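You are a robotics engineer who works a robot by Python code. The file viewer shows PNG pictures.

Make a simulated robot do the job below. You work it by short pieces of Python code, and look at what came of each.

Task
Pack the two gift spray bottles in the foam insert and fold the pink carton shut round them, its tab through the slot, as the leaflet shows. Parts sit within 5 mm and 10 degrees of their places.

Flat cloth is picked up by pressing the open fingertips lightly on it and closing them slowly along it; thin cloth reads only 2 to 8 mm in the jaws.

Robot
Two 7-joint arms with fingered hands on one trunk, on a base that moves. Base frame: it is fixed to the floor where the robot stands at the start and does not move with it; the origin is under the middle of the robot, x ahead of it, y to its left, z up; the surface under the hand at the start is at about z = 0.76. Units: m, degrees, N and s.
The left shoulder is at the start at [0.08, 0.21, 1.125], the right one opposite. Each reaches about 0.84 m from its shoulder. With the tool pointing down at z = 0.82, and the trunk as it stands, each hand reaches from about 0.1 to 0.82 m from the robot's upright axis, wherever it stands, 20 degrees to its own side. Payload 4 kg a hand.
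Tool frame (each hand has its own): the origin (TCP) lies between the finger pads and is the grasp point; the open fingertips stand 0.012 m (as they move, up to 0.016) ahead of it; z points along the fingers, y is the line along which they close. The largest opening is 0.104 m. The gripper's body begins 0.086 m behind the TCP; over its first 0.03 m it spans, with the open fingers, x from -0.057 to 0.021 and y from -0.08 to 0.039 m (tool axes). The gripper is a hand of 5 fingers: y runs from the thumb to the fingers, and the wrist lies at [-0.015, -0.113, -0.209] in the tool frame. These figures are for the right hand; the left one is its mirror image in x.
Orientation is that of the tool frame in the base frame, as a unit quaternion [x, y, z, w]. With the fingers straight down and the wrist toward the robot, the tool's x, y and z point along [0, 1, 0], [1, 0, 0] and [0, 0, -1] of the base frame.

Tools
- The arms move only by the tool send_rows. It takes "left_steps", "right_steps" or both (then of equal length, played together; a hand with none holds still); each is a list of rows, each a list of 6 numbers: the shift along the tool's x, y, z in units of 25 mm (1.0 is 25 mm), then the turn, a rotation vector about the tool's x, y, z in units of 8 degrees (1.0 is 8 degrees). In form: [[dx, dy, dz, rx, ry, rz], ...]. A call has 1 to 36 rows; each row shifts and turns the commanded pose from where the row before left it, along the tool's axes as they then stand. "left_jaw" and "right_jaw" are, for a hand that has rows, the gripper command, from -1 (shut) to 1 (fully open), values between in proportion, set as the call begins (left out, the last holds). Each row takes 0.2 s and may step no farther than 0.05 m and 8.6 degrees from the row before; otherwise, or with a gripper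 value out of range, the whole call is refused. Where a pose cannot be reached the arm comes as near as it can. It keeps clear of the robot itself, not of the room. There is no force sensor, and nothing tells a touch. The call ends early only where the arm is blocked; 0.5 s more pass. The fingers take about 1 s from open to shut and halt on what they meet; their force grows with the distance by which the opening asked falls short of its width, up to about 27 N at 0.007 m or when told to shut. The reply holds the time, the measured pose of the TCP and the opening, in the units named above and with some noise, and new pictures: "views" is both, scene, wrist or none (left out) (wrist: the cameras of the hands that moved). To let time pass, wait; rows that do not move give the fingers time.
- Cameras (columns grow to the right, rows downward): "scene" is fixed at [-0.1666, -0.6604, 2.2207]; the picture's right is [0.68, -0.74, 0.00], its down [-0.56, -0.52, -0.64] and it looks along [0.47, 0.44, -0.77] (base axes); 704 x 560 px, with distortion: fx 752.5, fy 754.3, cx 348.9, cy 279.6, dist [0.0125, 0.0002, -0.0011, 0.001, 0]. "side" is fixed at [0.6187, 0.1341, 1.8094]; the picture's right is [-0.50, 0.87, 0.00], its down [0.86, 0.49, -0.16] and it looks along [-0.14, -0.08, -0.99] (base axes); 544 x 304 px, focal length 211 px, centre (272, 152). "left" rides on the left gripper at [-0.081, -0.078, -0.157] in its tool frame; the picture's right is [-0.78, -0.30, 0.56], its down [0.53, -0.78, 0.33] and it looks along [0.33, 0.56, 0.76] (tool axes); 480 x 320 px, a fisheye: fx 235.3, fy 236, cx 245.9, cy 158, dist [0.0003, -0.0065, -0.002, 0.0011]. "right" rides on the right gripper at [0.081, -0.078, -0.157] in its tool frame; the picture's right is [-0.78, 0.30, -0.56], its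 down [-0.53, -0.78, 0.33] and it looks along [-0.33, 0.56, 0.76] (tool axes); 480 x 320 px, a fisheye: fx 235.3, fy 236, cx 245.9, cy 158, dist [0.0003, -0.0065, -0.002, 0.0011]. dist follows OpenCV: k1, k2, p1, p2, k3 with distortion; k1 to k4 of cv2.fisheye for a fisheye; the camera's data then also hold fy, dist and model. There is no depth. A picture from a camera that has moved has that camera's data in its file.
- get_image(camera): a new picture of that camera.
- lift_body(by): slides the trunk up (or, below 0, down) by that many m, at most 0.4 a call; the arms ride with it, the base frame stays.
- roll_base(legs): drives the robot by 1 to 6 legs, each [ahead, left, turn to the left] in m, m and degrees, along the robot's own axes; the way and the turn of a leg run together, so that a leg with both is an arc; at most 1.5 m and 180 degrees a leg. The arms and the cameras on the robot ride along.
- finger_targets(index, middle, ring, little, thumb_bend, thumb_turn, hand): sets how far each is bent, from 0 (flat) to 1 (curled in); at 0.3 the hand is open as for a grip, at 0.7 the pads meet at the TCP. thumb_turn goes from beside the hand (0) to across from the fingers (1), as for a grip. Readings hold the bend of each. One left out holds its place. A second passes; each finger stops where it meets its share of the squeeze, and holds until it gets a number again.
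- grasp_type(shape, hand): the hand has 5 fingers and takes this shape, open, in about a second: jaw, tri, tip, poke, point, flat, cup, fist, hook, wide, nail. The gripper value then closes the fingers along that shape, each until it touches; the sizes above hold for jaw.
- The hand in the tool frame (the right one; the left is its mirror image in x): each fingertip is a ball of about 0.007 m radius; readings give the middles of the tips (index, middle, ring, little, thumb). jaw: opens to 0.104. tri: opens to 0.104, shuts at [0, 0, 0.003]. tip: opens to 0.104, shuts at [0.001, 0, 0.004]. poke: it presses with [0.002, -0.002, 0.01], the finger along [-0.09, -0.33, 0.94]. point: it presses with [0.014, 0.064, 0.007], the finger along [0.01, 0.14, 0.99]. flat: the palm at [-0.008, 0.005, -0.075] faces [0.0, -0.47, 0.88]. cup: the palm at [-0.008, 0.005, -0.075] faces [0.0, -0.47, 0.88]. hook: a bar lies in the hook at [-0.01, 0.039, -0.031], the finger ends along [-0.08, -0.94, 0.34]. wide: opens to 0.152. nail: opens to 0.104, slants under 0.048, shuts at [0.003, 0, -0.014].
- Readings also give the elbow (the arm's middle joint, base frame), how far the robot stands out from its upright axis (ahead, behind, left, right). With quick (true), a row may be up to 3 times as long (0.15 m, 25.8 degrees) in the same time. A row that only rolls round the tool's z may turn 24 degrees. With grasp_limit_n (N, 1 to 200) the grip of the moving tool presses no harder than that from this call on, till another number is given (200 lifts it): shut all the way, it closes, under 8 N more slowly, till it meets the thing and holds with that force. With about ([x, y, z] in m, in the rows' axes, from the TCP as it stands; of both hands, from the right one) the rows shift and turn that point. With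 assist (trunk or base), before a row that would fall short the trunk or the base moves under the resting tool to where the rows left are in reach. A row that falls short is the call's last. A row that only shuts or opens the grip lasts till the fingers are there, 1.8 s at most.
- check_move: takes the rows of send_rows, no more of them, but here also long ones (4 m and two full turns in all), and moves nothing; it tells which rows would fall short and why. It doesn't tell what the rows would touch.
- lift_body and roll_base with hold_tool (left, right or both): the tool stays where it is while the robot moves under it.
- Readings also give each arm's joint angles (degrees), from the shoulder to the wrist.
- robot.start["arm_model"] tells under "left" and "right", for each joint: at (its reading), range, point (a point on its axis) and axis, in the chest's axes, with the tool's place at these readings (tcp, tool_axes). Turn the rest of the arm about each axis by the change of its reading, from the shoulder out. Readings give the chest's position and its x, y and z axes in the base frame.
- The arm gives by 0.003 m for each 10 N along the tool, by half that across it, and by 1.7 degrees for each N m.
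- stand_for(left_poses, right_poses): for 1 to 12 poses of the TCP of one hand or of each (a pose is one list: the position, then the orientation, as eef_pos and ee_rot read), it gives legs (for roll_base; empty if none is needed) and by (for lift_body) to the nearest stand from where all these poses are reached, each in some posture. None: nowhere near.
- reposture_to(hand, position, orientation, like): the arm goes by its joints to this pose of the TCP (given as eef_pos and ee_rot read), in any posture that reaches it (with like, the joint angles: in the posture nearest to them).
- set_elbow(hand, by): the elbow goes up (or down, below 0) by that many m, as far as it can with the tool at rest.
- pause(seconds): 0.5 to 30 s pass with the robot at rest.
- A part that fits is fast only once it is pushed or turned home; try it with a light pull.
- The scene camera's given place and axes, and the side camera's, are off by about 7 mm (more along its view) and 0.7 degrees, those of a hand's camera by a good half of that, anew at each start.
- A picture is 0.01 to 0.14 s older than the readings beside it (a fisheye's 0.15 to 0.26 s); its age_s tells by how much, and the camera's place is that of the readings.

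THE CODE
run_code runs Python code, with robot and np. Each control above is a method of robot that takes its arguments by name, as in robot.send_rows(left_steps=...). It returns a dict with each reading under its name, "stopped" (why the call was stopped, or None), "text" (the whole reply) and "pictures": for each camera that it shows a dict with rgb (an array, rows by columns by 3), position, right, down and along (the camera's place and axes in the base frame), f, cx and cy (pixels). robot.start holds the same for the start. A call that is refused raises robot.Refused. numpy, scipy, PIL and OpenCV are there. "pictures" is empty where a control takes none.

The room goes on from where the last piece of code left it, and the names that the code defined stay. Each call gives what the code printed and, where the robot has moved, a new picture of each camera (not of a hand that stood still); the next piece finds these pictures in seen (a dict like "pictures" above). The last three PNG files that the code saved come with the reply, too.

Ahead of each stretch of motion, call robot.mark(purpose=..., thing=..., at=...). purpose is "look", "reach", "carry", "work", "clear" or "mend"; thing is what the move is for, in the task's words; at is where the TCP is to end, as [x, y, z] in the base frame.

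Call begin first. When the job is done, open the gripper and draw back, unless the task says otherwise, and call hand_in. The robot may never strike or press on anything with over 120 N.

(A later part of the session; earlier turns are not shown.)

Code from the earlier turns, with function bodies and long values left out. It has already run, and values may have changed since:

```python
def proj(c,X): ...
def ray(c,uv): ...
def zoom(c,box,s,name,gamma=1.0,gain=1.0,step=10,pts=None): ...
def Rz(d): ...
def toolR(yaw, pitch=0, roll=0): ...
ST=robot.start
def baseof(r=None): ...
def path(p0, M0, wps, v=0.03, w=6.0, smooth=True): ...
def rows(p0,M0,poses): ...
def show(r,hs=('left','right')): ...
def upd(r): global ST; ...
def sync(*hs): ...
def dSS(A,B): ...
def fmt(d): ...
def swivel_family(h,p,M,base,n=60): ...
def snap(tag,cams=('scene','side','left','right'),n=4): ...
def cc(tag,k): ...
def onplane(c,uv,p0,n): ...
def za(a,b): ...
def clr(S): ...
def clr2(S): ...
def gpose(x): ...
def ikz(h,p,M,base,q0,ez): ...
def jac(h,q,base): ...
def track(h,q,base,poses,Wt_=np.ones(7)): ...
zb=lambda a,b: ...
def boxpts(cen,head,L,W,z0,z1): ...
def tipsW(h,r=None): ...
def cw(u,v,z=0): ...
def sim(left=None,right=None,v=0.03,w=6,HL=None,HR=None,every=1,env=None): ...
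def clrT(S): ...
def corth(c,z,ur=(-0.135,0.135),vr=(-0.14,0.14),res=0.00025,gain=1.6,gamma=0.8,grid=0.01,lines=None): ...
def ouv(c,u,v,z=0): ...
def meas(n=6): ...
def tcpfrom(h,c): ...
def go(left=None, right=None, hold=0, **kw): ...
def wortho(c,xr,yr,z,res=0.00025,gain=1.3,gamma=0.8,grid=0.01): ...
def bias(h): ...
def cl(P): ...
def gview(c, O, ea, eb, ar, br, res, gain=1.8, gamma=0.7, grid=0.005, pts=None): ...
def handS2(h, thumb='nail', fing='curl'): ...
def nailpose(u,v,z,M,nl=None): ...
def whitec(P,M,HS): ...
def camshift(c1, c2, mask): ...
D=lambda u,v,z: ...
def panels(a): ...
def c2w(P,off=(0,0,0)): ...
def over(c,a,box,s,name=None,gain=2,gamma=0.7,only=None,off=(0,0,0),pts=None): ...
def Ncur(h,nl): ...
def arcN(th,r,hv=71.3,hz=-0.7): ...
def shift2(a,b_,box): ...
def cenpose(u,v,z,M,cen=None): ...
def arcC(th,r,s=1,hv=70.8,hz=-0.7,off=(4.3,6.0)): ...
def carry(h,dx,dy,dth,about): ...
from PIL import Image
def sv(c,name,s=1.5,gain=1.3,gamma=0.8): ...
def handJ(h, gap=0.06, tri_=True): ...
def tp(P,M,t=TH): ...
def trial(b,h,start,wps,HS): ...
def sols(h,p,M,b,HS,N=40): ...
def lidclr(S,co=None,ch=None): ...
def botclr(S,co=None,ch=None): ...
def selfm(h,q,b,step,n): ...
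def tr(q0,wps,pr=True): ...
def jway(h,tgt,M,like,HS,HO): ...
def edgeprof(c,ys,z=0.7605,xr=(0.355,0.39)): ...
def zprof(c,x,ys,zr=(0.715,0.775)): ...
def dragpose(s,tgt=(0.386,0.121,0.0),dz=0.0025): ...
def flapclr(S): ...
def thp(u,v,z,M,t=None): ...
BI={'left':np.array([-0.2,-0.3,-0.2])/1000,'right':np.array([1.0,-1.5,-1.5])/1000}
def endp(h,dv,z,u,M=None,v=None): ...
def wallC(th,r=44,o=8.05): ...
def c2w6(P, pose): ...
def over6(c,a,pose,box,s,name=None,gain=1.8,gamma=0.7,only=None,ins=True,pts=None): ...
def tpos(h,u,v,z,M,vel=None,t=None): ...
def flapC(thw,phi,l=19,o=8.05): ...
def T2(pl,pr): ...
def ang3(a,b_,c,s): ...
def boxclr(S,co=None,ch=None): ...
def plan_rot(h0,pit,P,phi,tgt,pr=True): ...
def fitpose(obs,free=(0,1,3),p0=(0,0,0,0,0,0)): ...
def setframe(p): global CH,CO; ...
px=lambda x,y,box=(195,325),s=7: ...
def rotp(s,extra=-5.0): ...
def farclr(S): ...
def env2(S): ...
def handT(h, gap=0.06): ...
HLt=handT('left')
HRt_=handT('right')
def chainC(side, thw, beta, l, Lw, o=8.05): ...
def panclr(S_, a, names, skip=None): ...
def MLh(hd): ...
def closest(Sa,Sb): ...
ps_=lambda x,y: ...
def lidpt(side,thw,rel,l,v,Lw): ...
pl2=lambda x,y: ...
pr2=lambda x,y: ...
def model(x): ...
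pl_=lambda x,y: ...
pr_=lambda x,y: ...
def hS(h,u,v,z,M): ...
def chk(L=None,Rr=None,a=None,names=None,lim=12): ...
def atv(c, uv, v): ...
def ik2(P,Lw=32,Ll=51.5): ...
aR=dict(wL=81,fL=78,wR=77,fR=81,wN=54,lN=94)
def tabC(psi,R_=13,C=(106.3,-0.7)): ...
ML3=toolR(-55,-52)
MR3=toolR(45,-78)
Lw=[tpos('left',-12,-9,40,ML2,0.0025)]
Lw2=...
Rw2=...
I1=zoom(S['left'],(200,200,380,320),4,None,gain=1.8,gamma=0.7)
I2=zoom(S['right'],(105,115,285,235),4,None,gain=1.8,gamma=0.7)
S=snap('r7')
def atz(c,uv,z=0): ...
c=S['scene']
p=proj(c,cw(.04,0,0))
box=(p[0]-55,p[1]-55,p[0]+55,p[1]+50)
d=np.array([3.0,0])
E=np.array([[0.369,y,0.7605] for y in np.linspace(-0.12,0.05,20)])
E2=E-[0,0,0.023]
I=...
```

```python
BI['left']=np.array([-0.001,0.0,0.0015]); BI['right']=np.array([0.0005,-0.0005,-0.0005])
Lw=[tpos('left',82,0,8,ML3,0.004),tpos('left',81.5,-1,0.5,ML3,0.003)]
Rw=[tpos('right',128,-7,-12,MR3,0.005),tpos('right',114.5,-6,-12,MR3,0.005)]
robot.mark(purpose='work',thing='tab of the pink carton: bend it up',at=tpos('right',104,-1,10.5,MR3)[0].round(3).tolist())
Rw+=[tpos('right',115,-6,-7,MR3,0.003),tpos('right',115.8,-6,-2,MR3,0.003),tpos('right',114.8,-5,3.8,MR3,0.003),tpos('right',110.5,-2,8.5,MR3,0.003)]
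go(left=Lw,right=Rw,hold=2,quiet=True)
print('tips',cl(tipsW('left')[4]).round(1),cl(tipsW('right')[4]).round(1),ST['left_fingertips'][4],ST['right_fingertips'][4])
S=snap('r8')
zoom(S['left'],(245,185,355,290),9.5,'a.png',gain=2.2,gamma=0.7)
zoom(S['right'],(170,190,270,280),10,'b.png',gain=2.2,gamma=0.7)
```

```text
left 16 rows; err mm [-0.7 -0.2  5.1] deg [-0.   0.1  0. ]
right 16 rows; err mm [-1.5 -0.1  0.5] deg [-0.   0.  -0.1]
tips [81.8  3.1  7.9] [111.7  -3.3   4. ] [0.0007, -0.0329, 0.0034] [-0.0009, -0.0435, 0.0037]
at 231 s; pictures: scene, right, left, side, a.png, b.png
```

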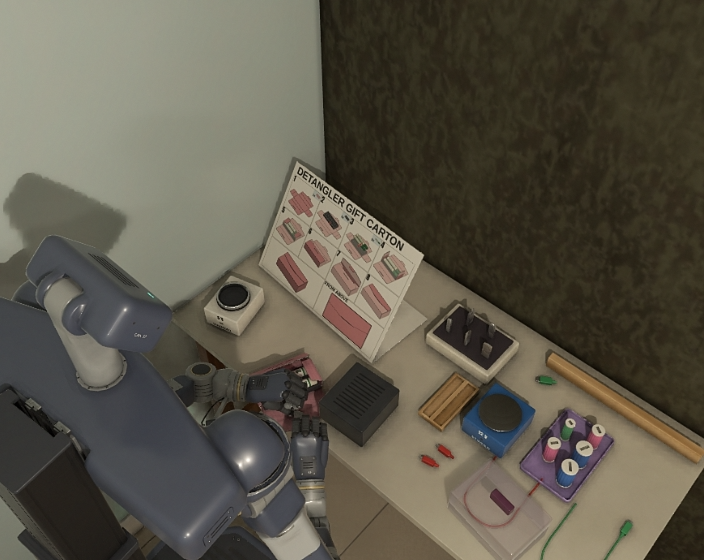

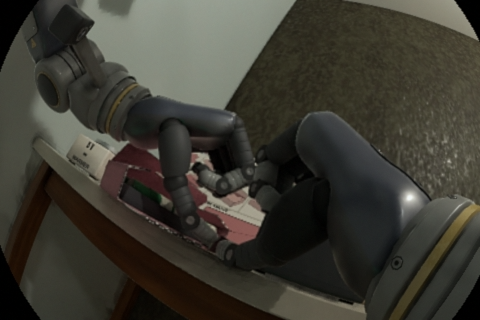

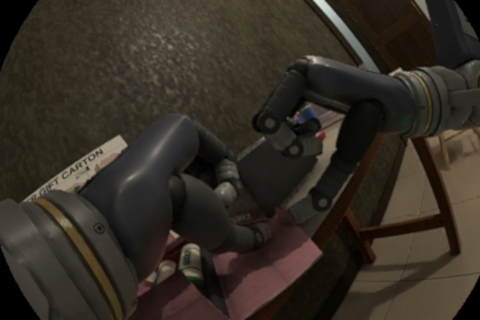

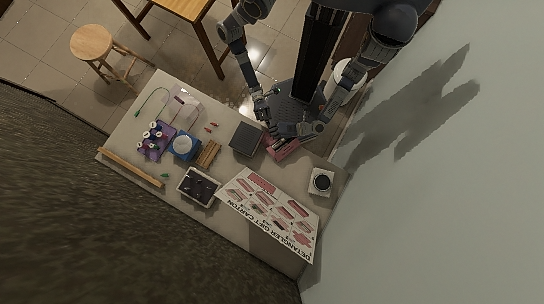

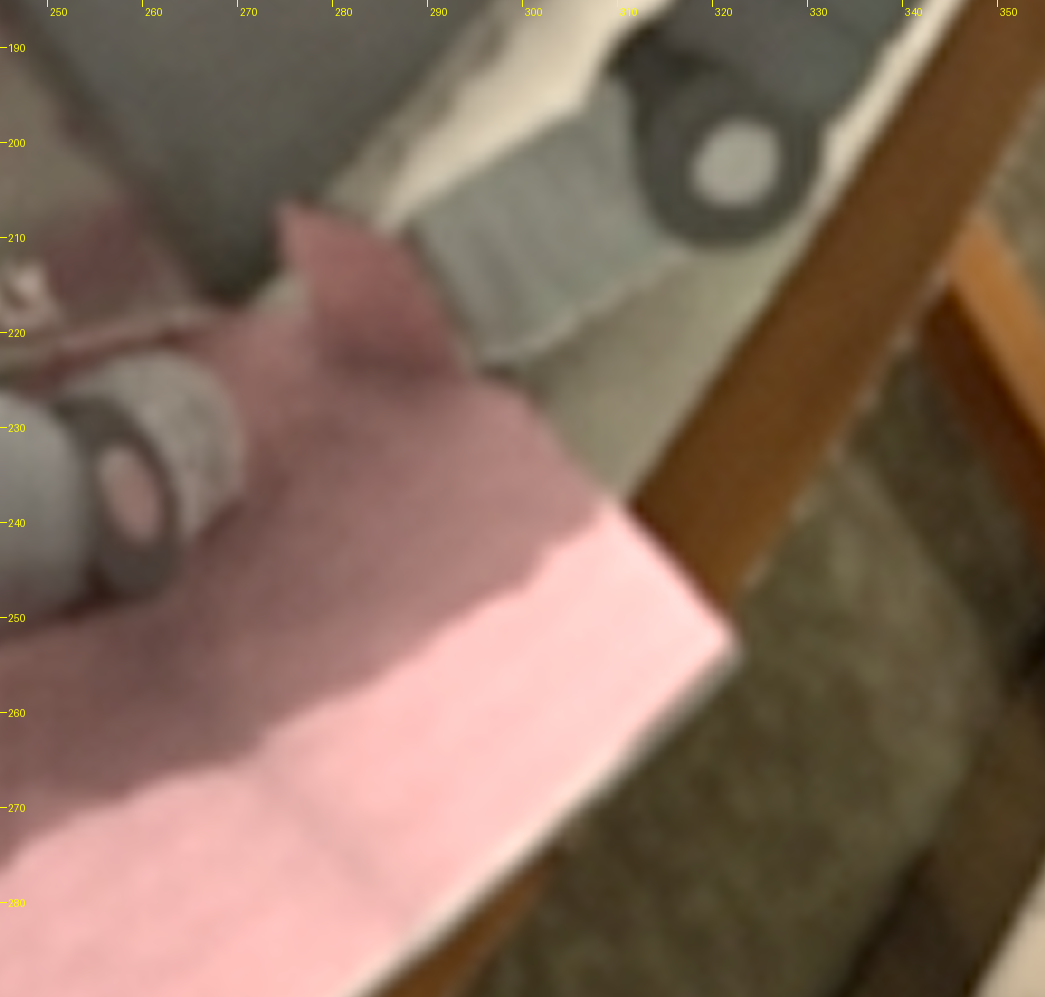

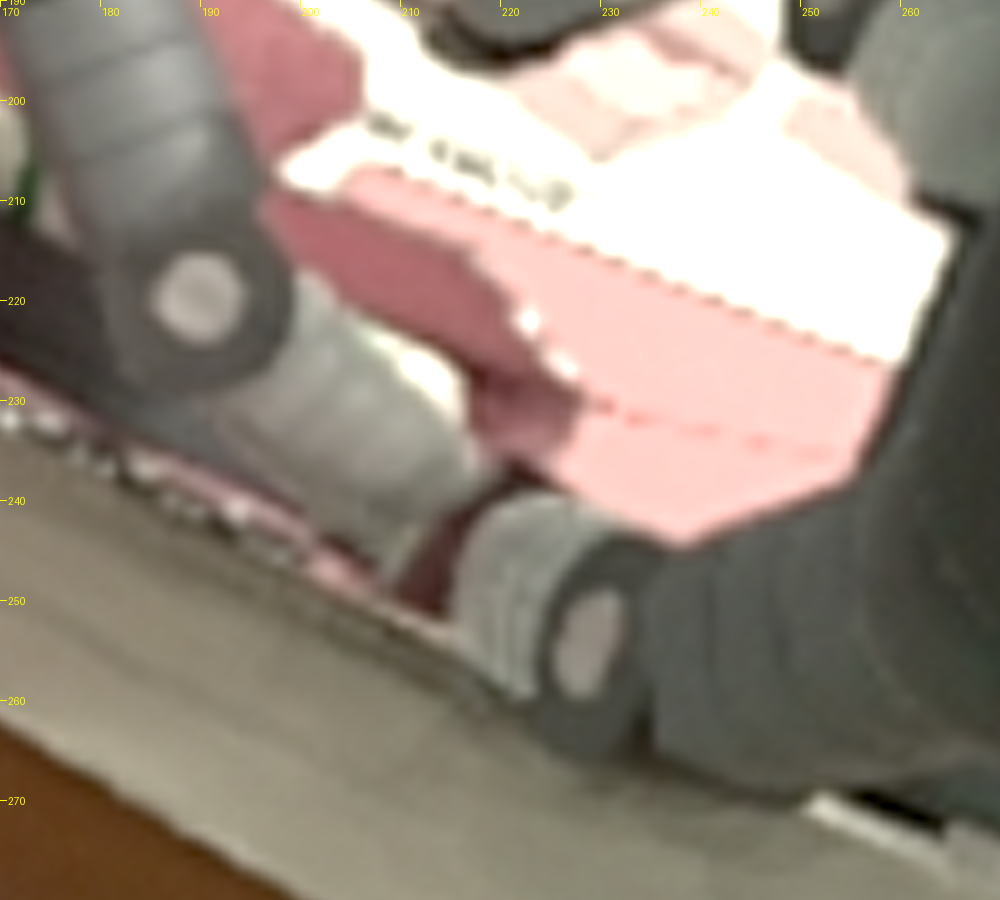

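```python
print('rootR',atz(S['left'],(295.5,224.5)),'tipR',atv(S['left'],(286,210.5),-9),'tipL',atv(S['left'],(275,207),17),'lidR',atz(S['left'],(322.5,252)))
Rw=[tpos('right',110,-1,11,MR3,0.002),tpos('right',106.5,0,11.5,MR3,0.002),tpos('right',103,0,10.5,MR3,0.002)]
go(right=Rw,hold=2,quiet=True)
print('tips',cl(tipsW('left')[4]).round(1),cl(tipsW('right')[4]).round(1),ST['left_fingertips'][4],ST['right_fingertips'][4])
S=snap('r9')
zoom(S['left'],(245,185,355,290),9.5,'a.png',gain=2.2,gamma=0.7)
zoom(S['right'],(170,190,270,280),10,'b.png',gain=2.2,gamma=0.7)
```

```text
rootR [104.7  -5.    0. ] tipR [104.1  -9.   15.9] tipL [102.9  17.   15.7] lidR [ 97.6 -62.4   0. ]
right 8 rows; err mm [-0.9 -0.2  0.3] deg [-0.   0.  -0.1]
tips [78.8  3.9  9.2] [105.8  -1.1   6.5] [0.0024, -0.0328, 0.0022] [-0.0011, -0.0432, 0.0018]
at 233 s; pictures: scene, right, side, a.png, b.png
```

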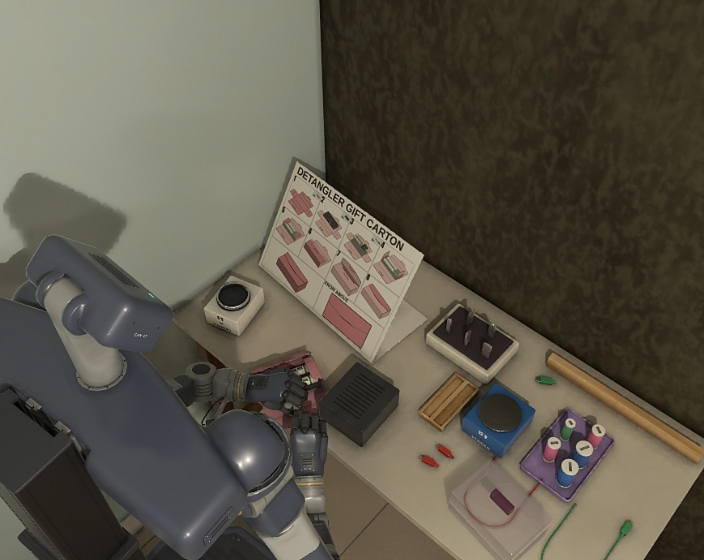

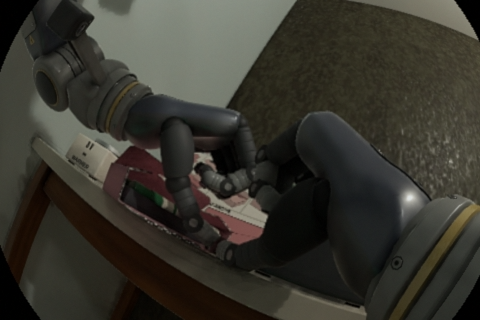

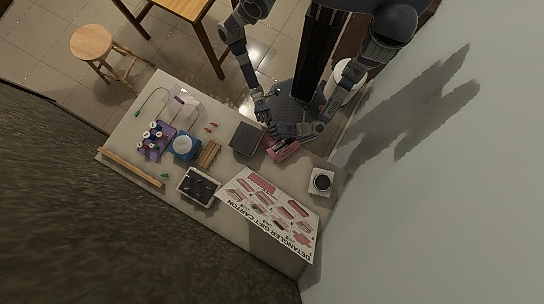

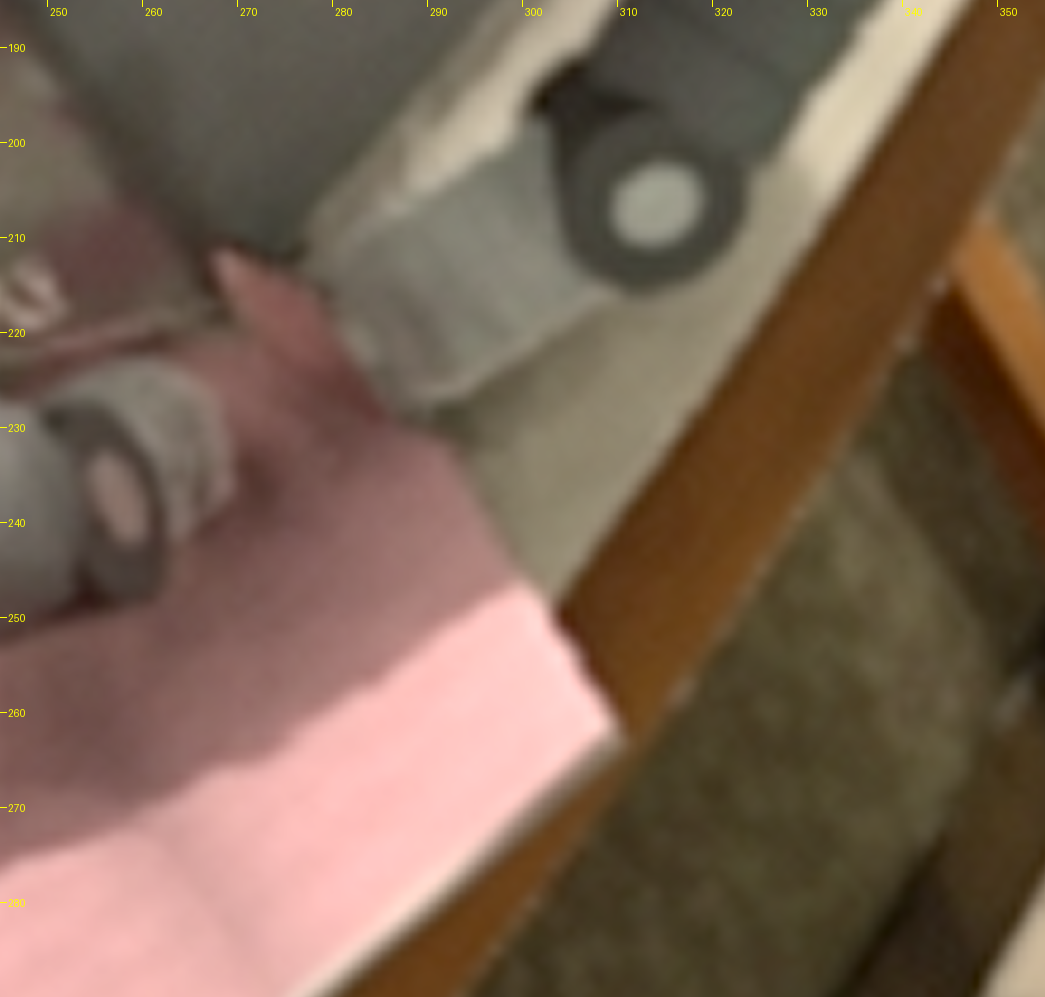

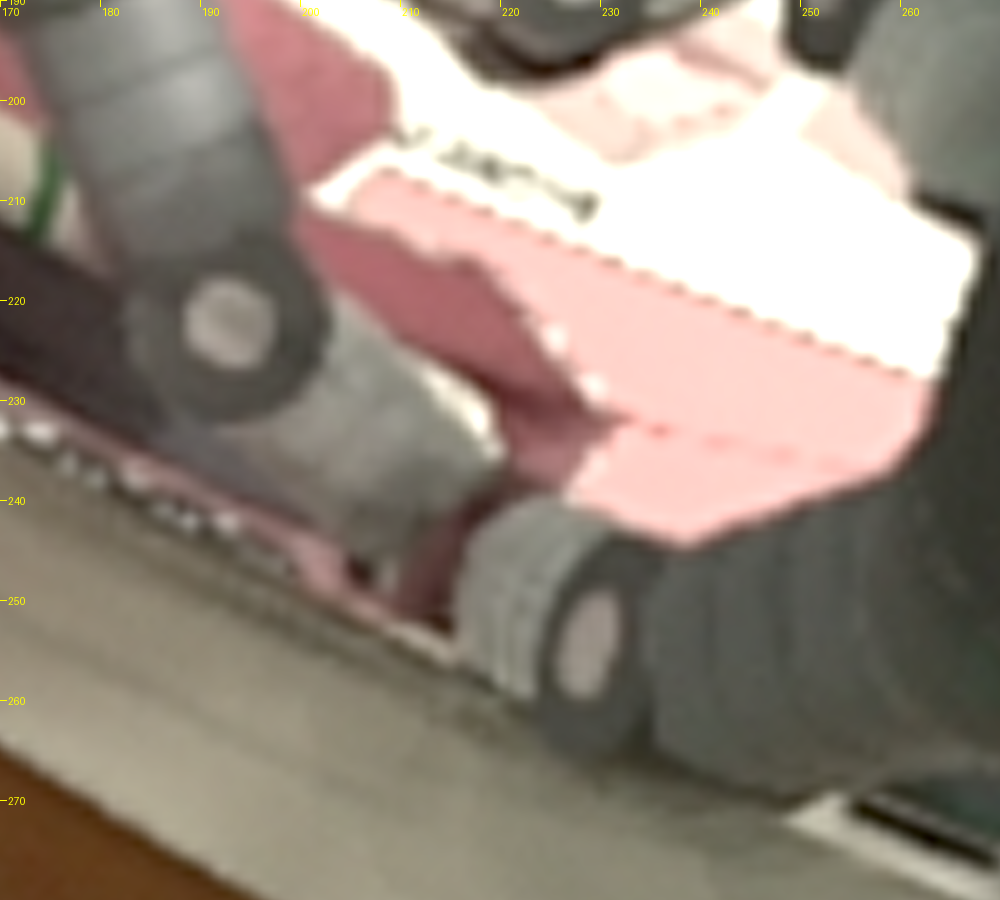

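```python
print('rootR',atz(S['left'],(287,229.5)),'shoulder',atz(S['left'],(292,232)),'tipR',atv(S['left'],(278,215.5),-9),'tipL',atv(S['left'],(267.5,211.5),17),'lidR',atz(S['left'],(310.5,262.5)))
print('right thumb in left cam',proj(S['left'],tipsW('right')[4]),'left thumb in left cam',proj(S['left'],tipsW('left')[4]))
c=S['scene']; p=proj(c,cw(.04,0,0)); box=(p[0]-55,p[1]-55,p[0]+55,p[1]+50)
over6(c,aR,[-6,2,0,-2,0,0],np.array(box),9,'b.png',ins=False,only=['lN','wF','lF','fL'],gain=1.3,gamma=0.8)
print(ST['right_bend'],ST['left_bend'])
```

```text
rootR [96.4 -1.5  0. ] shoulder [ 97.  -11.7   0. ] tipR [96.  -9.  16.9] tipL [94.4 17.  16.8] lidR [ 87.6 -62.2   0. ]
right thumb in left cam [291.56770249 216.10824861] left thumb in left cam [261.69288834 232.90886922]
[0.93, 0.93, 0.95, 0.96, 0.39, 1.0] [0.93, 0.93, 0.95, 0.96, 0.42, 1.0]
at 233 s; pictures: b.png
```

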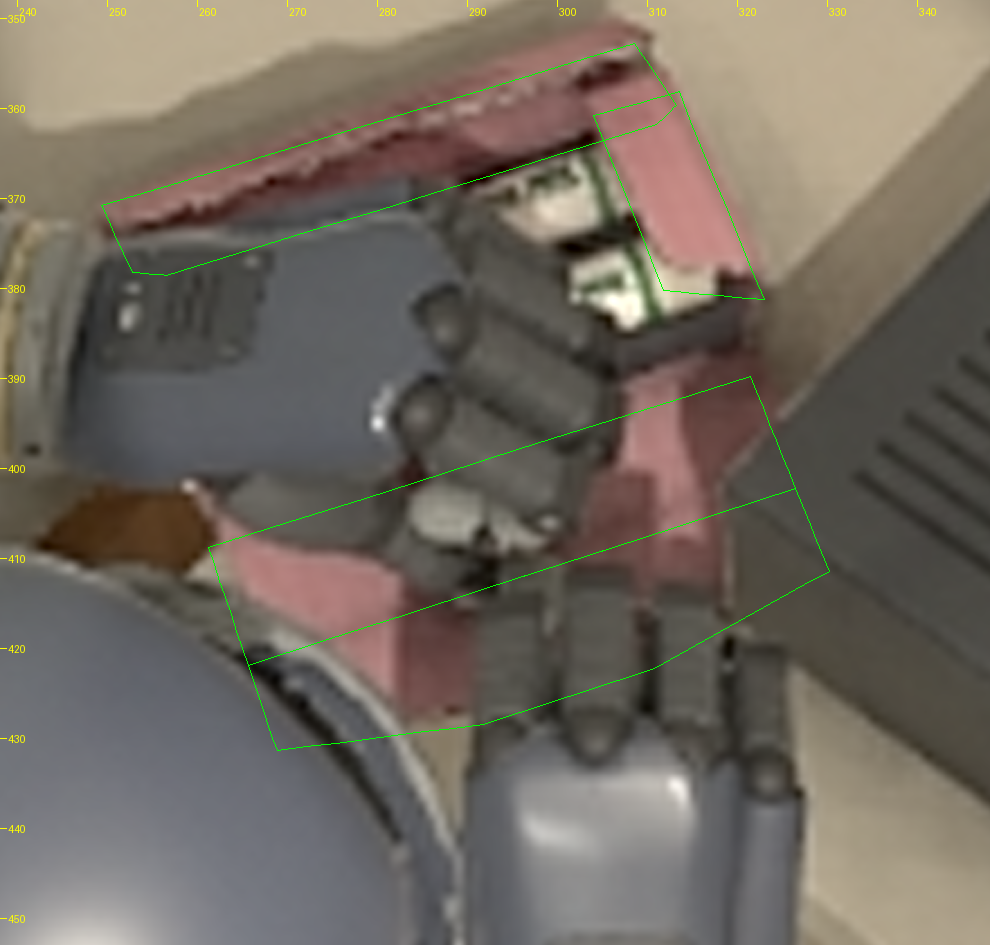

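```python
Sl=hS('left',77.5,-2,-4.5,ML3)[:65]; Sr=hS('right',96,0,10.3,MR3); print(closest(Sl,Sr),clrT(Sl),clrT(Sr))
Lw=[tpos('left',77.5,-2,-4.5,ML3,0.002)]
Rw=[tpos('right',109,0,12,MR3,0.0025),tpos('right',109,0,12.1,MR3,0.0025),tpos('right',103,0,11.7,MR3,0.002),tpos('right',99,0,11.2,MR3,0.002),tpos('right',96.5,0,10.5,MR3,0.002)]
robot.mark(purpose='work',thing='tab of the pink carton: bend it past square',at=Rw[-1][0].round(3).tolist())
go(left=Lw,right=Rw,hold=2,quiet=True)
print('tips',cl(tipsW('left')[4]).round(1),cl(tipsW('right')[4]).round(1),ST['left_fingertips'][4],ST['right_fingertips'][4])
S=snap('r10')
zoom(S['left'],(235,185,345,290),9.5,'a.png',gain=2.2,gamma=0.7)
zoom(S['right'],(170,190,270,280),10,'b.png',gain=2.2,gamma=0.7)
```

```text
(np.float64(0.009), array([93., 11., 71.]), array([116.,   2.,  78.])) {'leaf': np.float64(0.1865148463612896), 'rib': np.float64(0.3196987789877342), 'wx': np.float64(0.5108102142788633), 'wy': np.float64(0.2239975463573933), 'blades': np.float64(0.31580379957074356), 'white': np.float64(0.1512708243893509), 'power': np.float64(0.02052514498527949), 'blue': np.float64(0.33179166075101435), 'table': np.float64(0.03984737486727114)} {'leaf': np.float64(0.21640687272780396), 'rib': np.float64(0.3674876176403172), 'wx': np.float64(0.5474338292277007), 'wy': np.float64(0.4488013637138492), 'blades': np.float64(0.3385169016255449), 'white': np.float64(0.27860204145518364), 'power': np.float64(0.024074804629028945), 'blue': np.float64(0.28980817321789687), 'table': np.float64(0.003119949052394739)}
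left 15 rows; err mm [0.6 0.1 8. ] deg [-0.1 -0.1 -0.1]
right 15 rows; err mm [-1.5  0.   1.7] deg [-0.   0.  -0.1]
tips [78.3  3.9  8. ] [96.8 -0.8 12.7] [-0.0002, -0.0304, 0.0029] [-0.0011, -0.0379, 0.0035]
at 236 s; pictures: scene, right, left, side, a.png, b.png
```

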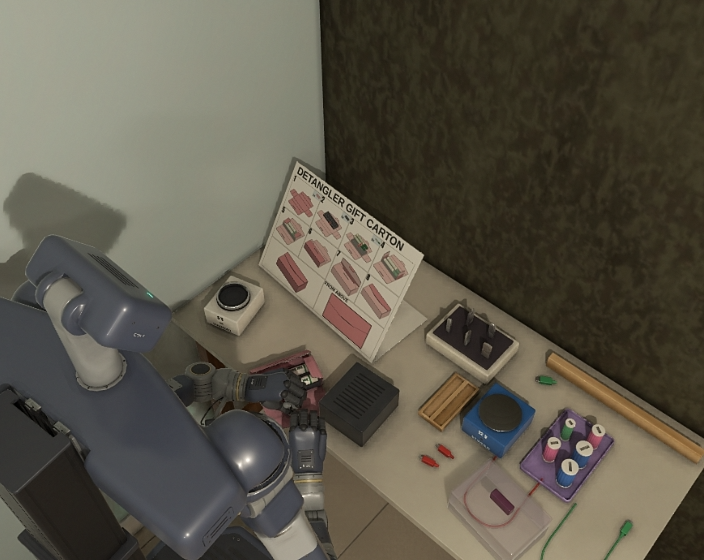

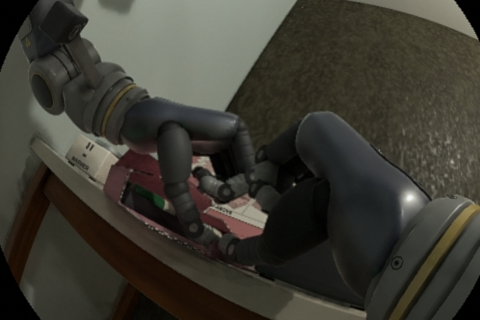

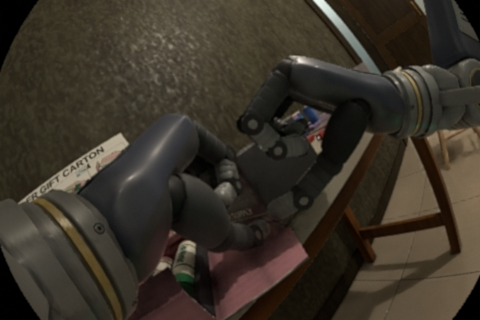

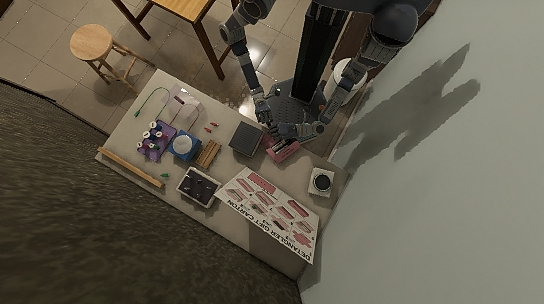

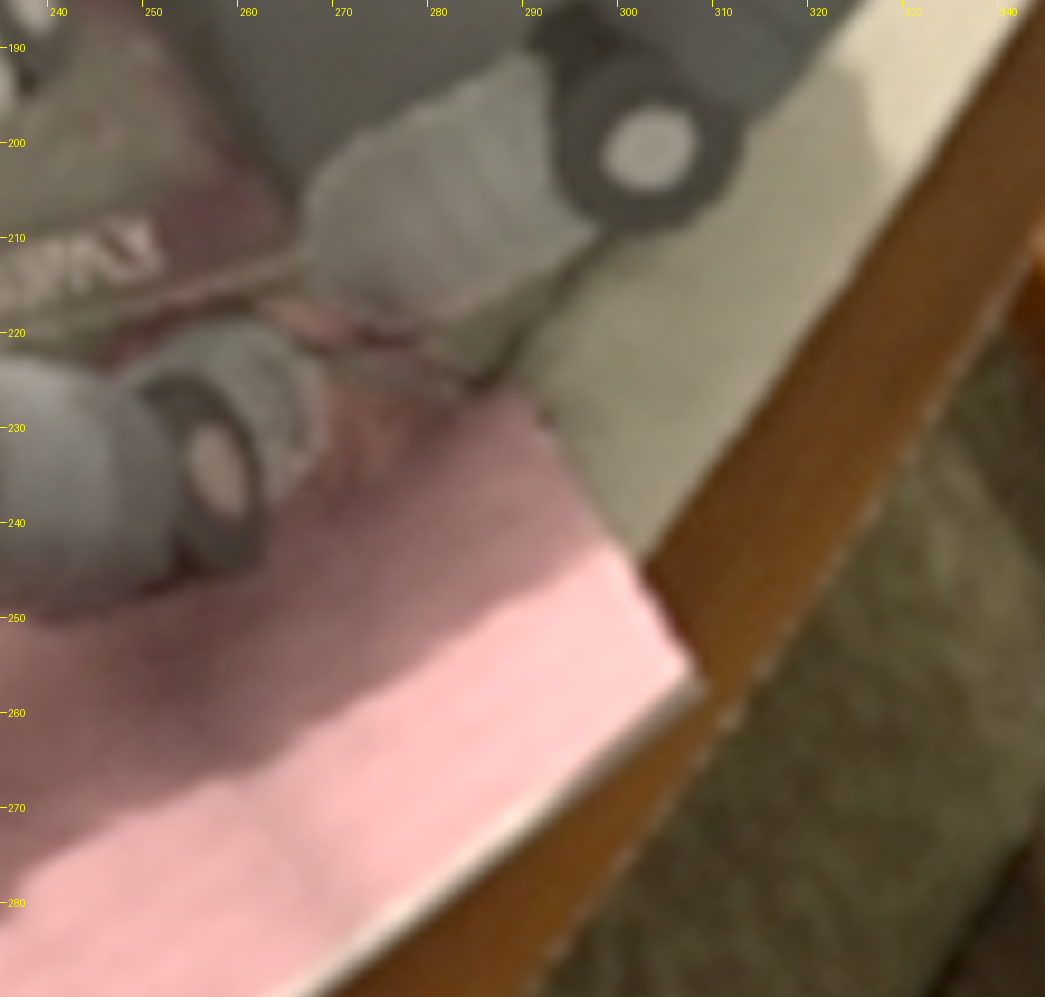

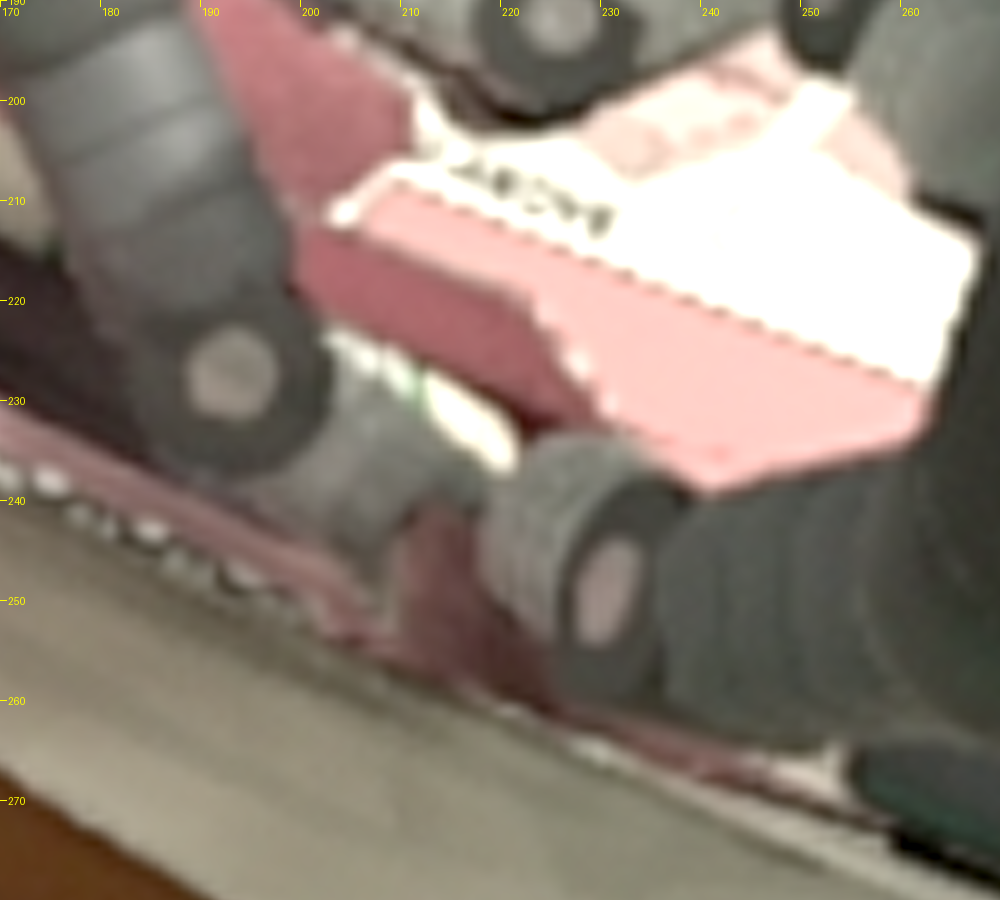

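```python
print('rootR',atz(S['left'],(283,227)),'tipR',atv(S['left'],(270,221.5),-9),'tipL',atv(S['left'],(263,216),17),'lidR',atz(S['left'],(308.5,256)))
Rw=[tpos('right',103,0,11.5,MR3,0.003),tpos('right',109,0,9.5,MR3,0.003)]
robot.mark(purpose='clear',thing='tab of the pink carton',at=Rw[-1][0].round(3).tolist())
go(right=Rw,hold=1,quiet=True)
print('tips',cl(tipsW('left')[4]).round(1),cl(tipsW('right')[4]).round(1),ST['left_fingertips'][4],ST['right_fingertips'][4])
S=snap('r11')
zoom(S['left'],(245,190,325,265),13,'a.png',gain=2.2,gamma=0.7,step=5)
zoom(S['right'],(185,205,255,275),14,'b.png',gain=2.2,gamma=0.7,step=5)
```

```text
rootR [92.4 -3.   0. ] tipR [86.  -9.  12.6] tipL [86.6 17.  11.7] lidR [ 86.2 -63.1   0. ]
right 7 rows; err mm [-1.2  0.9  1.8] deg [0.1 0.  0.1]
tips [78.5  4.   8. ] [108.5  -1.9  13.1] [-0.0002, -0.0304, 0.0029] [-0.0003, -0.0368, 0.0027]
at 238 s; pictures: scene, right, side, a.png, b.png
```

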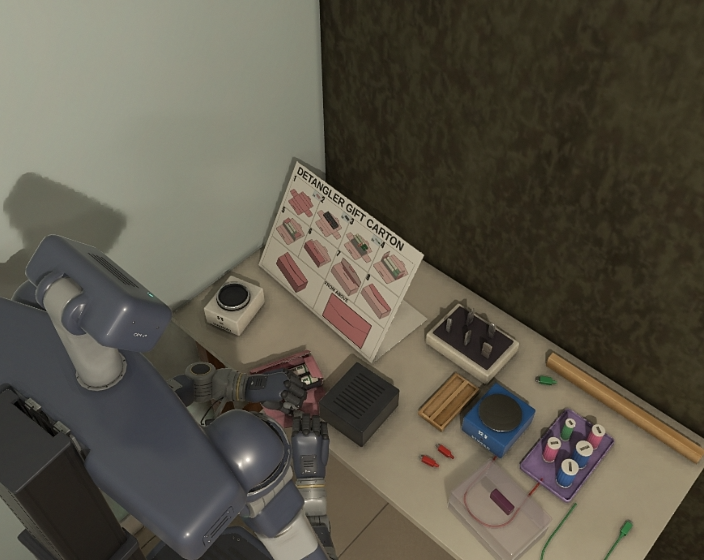

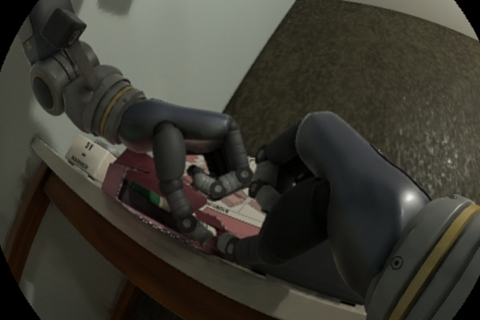

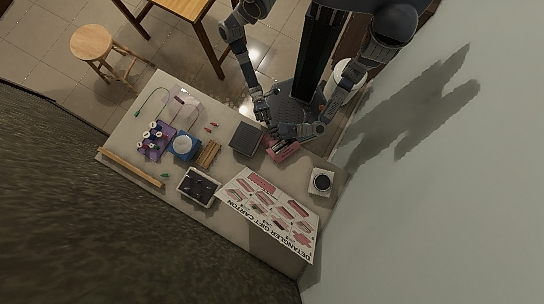

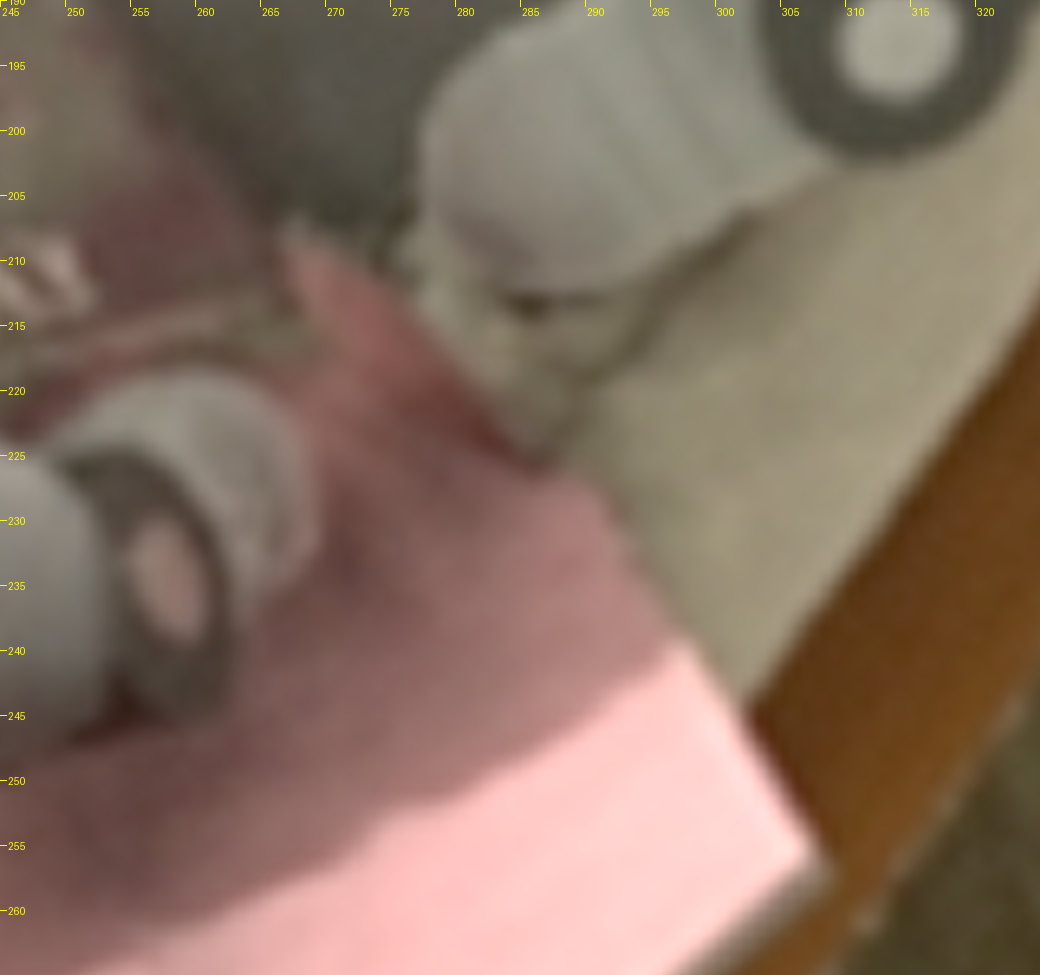

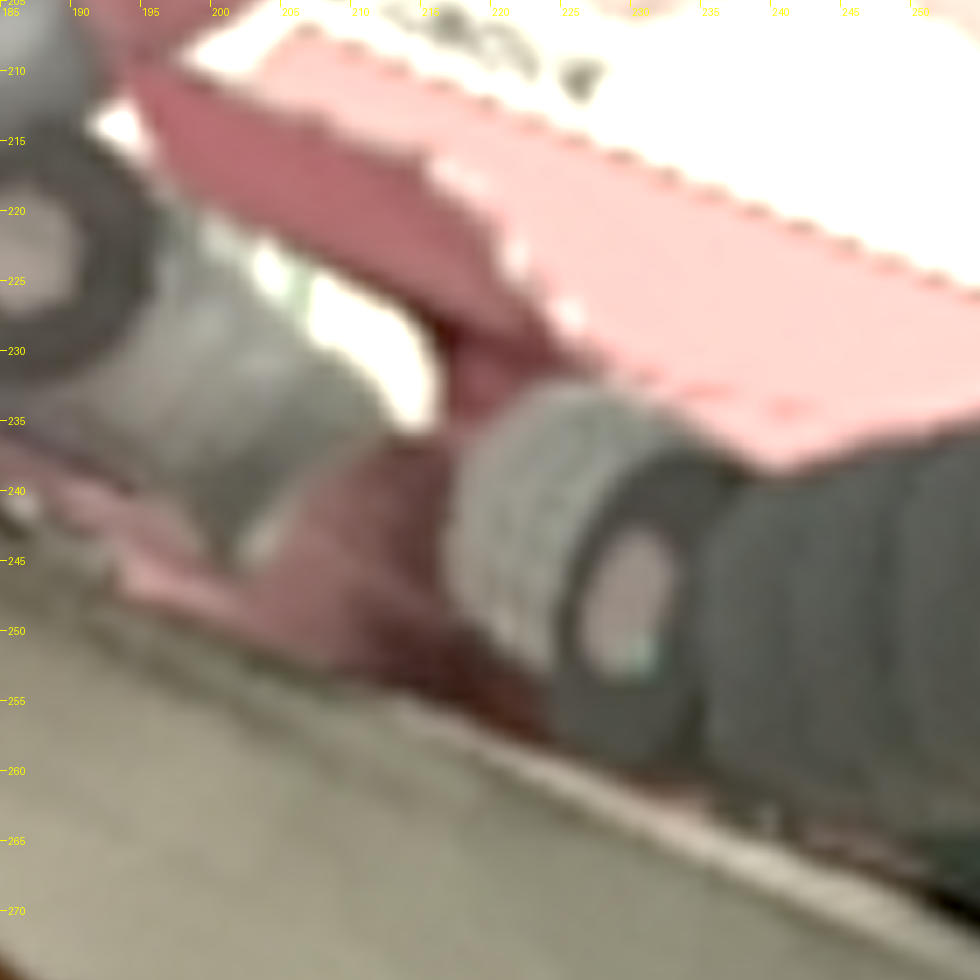

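```python
for vv in(-12,-8,-4): print(vv,'root',atv(S['left'],(286,226),vv-4),'tipR',atv(S['left'],(276,212.5),vv),'tipL',atv(S['left'],(266.5,208),vv+26))
print('tipR',T2((276,212.5),(212.5,236)),'root',T2((286,226),(202,248)),'sh',T2((290,227),(194,247)))
zoom(S['right'],(90,130,240,270),7,'b.png',gain=2.0,gamma=0.7)
```

```text
-12 root [ 93.1 -16.    4.3] tipR [ 93.5 -12.   16.3] tipL [93.  14.  16.3]
-8 root [ 93.7 -12.    2.7] tipR [94.1 -8.  15. ] tipL [93.5 18.  15.2]
-4 root [94.3 -8.   1.1] tipR [94.7 -4.  13.7] tipL [94.  22.  14.1]
tipR (array([94.5, -3.3, 12.2]), array([0.6, 1.5]), array([ 1.2, -1.1])) root (array([94.2, -7.4, -0.4]), array([0.6, 1.3]), array([ 1.1, -0.9])) sh (array([ 94.9, -15. ,  -1.2]), array([1.3, 2.6]), array([ 2.2, -1.8]))
at 238 s; pictures: b.png
```

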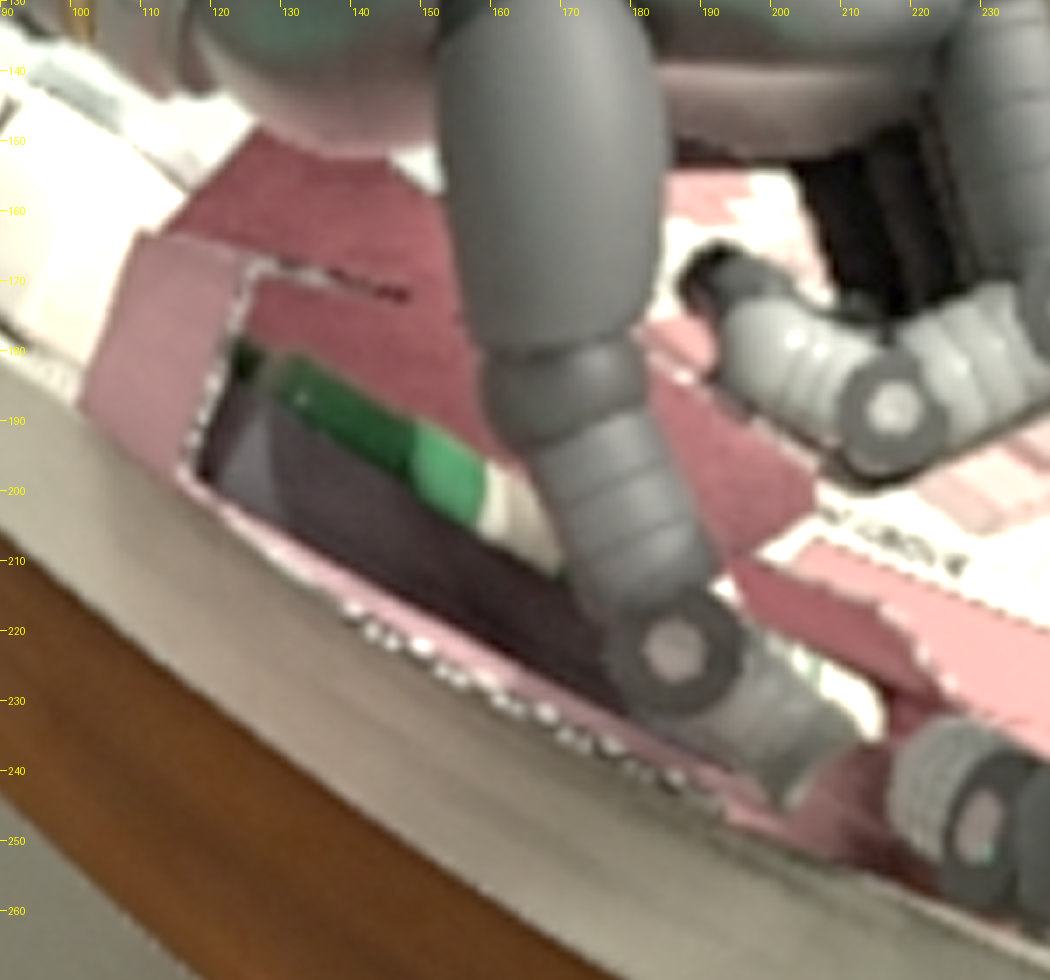

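```python
ML4=toolR(-62,-52)
Lw=[tpos('left',78,0,10,ML3,0.006),tpos('left',72,-2,34,ML3,0.012),tpos('left',35,-8,72,ML3,0.02),tpos('left',-30,-12,76,ML4,0.025),tpos('left',-68,-14,60,ML4,0.015)]
Rw=[tpos('right',108,3,8,MR3,0.0015),tpos('right',106,6,7,MR3,0.002),tpos('right',104,6,6.5,MR3,0.001),tpos('right',82,6,6.5,MR3,0.004)]
sim(Lw,Rw,HL=HLt,HR=HRt_)
robot.mark(purpose='carry',thing='pink carton: nudge it clear of the power supply',at=Rw[-1][0].round(3).tolist())
go(left=Lw,right=Rw,hold=2,quiet=True)
print('tips',cl(tipsW('left')[4]).round(1),cl(tipsW('right')[4]).round(1),ST['left_fingertips'][4],ST['right_fingertips'][4])
S=snap('r12')
aR=dict(wL=81,fL=78,wR=77,fR=81,wN=54,lN=92,tab=89)
pose=[-31,5,0,0,0,0]
c=S['scene']; p=proj(c,cw(.0,0,0)); box=(p[0]-55,p[1]-55,p[0]+55,p[1]+50)
over6(c,aR,pose,np.array(box),9,'c.png',ins=False,only=['lN','wF','lF','fL','fR'],gain=1.3,gamma=0.8)
over6(S['left'],aR,pose,(220,110,420,300),5,'a.png',ins=False,only=['wN','lN','lN1','wF','lF','tab','wR'])
over6(S['right'],aR,pose,(90,110,290,290),5,'b.png',ins=False,only=['wN','lN','lN1','wF','lF','tab','wR'])
```

```text
left q [ 14.   7.   4.  78.  89. -86. -95.] err 0.0001 elbow [0.07  0.212 0.901] {'wy': 0.066, 'white': 0.049, 'power': 0.019, 'table': -0.009}
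right q [-91. -26.  33.  65.  27.  70.  -5.] err 0.0 elbow [ 0.103 -0.357  0.939] {'power': 0.012, 'table': -0.001}
15 rows; between arms 0.016 at end 0.138
left 17 rows; err mm [-0.9  1.2  3.8] deg [-0.   0.2 -0.1]
right 17 rows; err mm [0.5 1.3 2.1] deg [0.  0.1 0.2]
tips [-68.4 -14.3  64.1] [81.3  6.7  8.7] [-0.0015, -0.0363, 0.0024] [-0.0018, -0.0385, 0.0027]
at 241 s; pictures: scene, right, left, side, c.png, a.png, b.png
```

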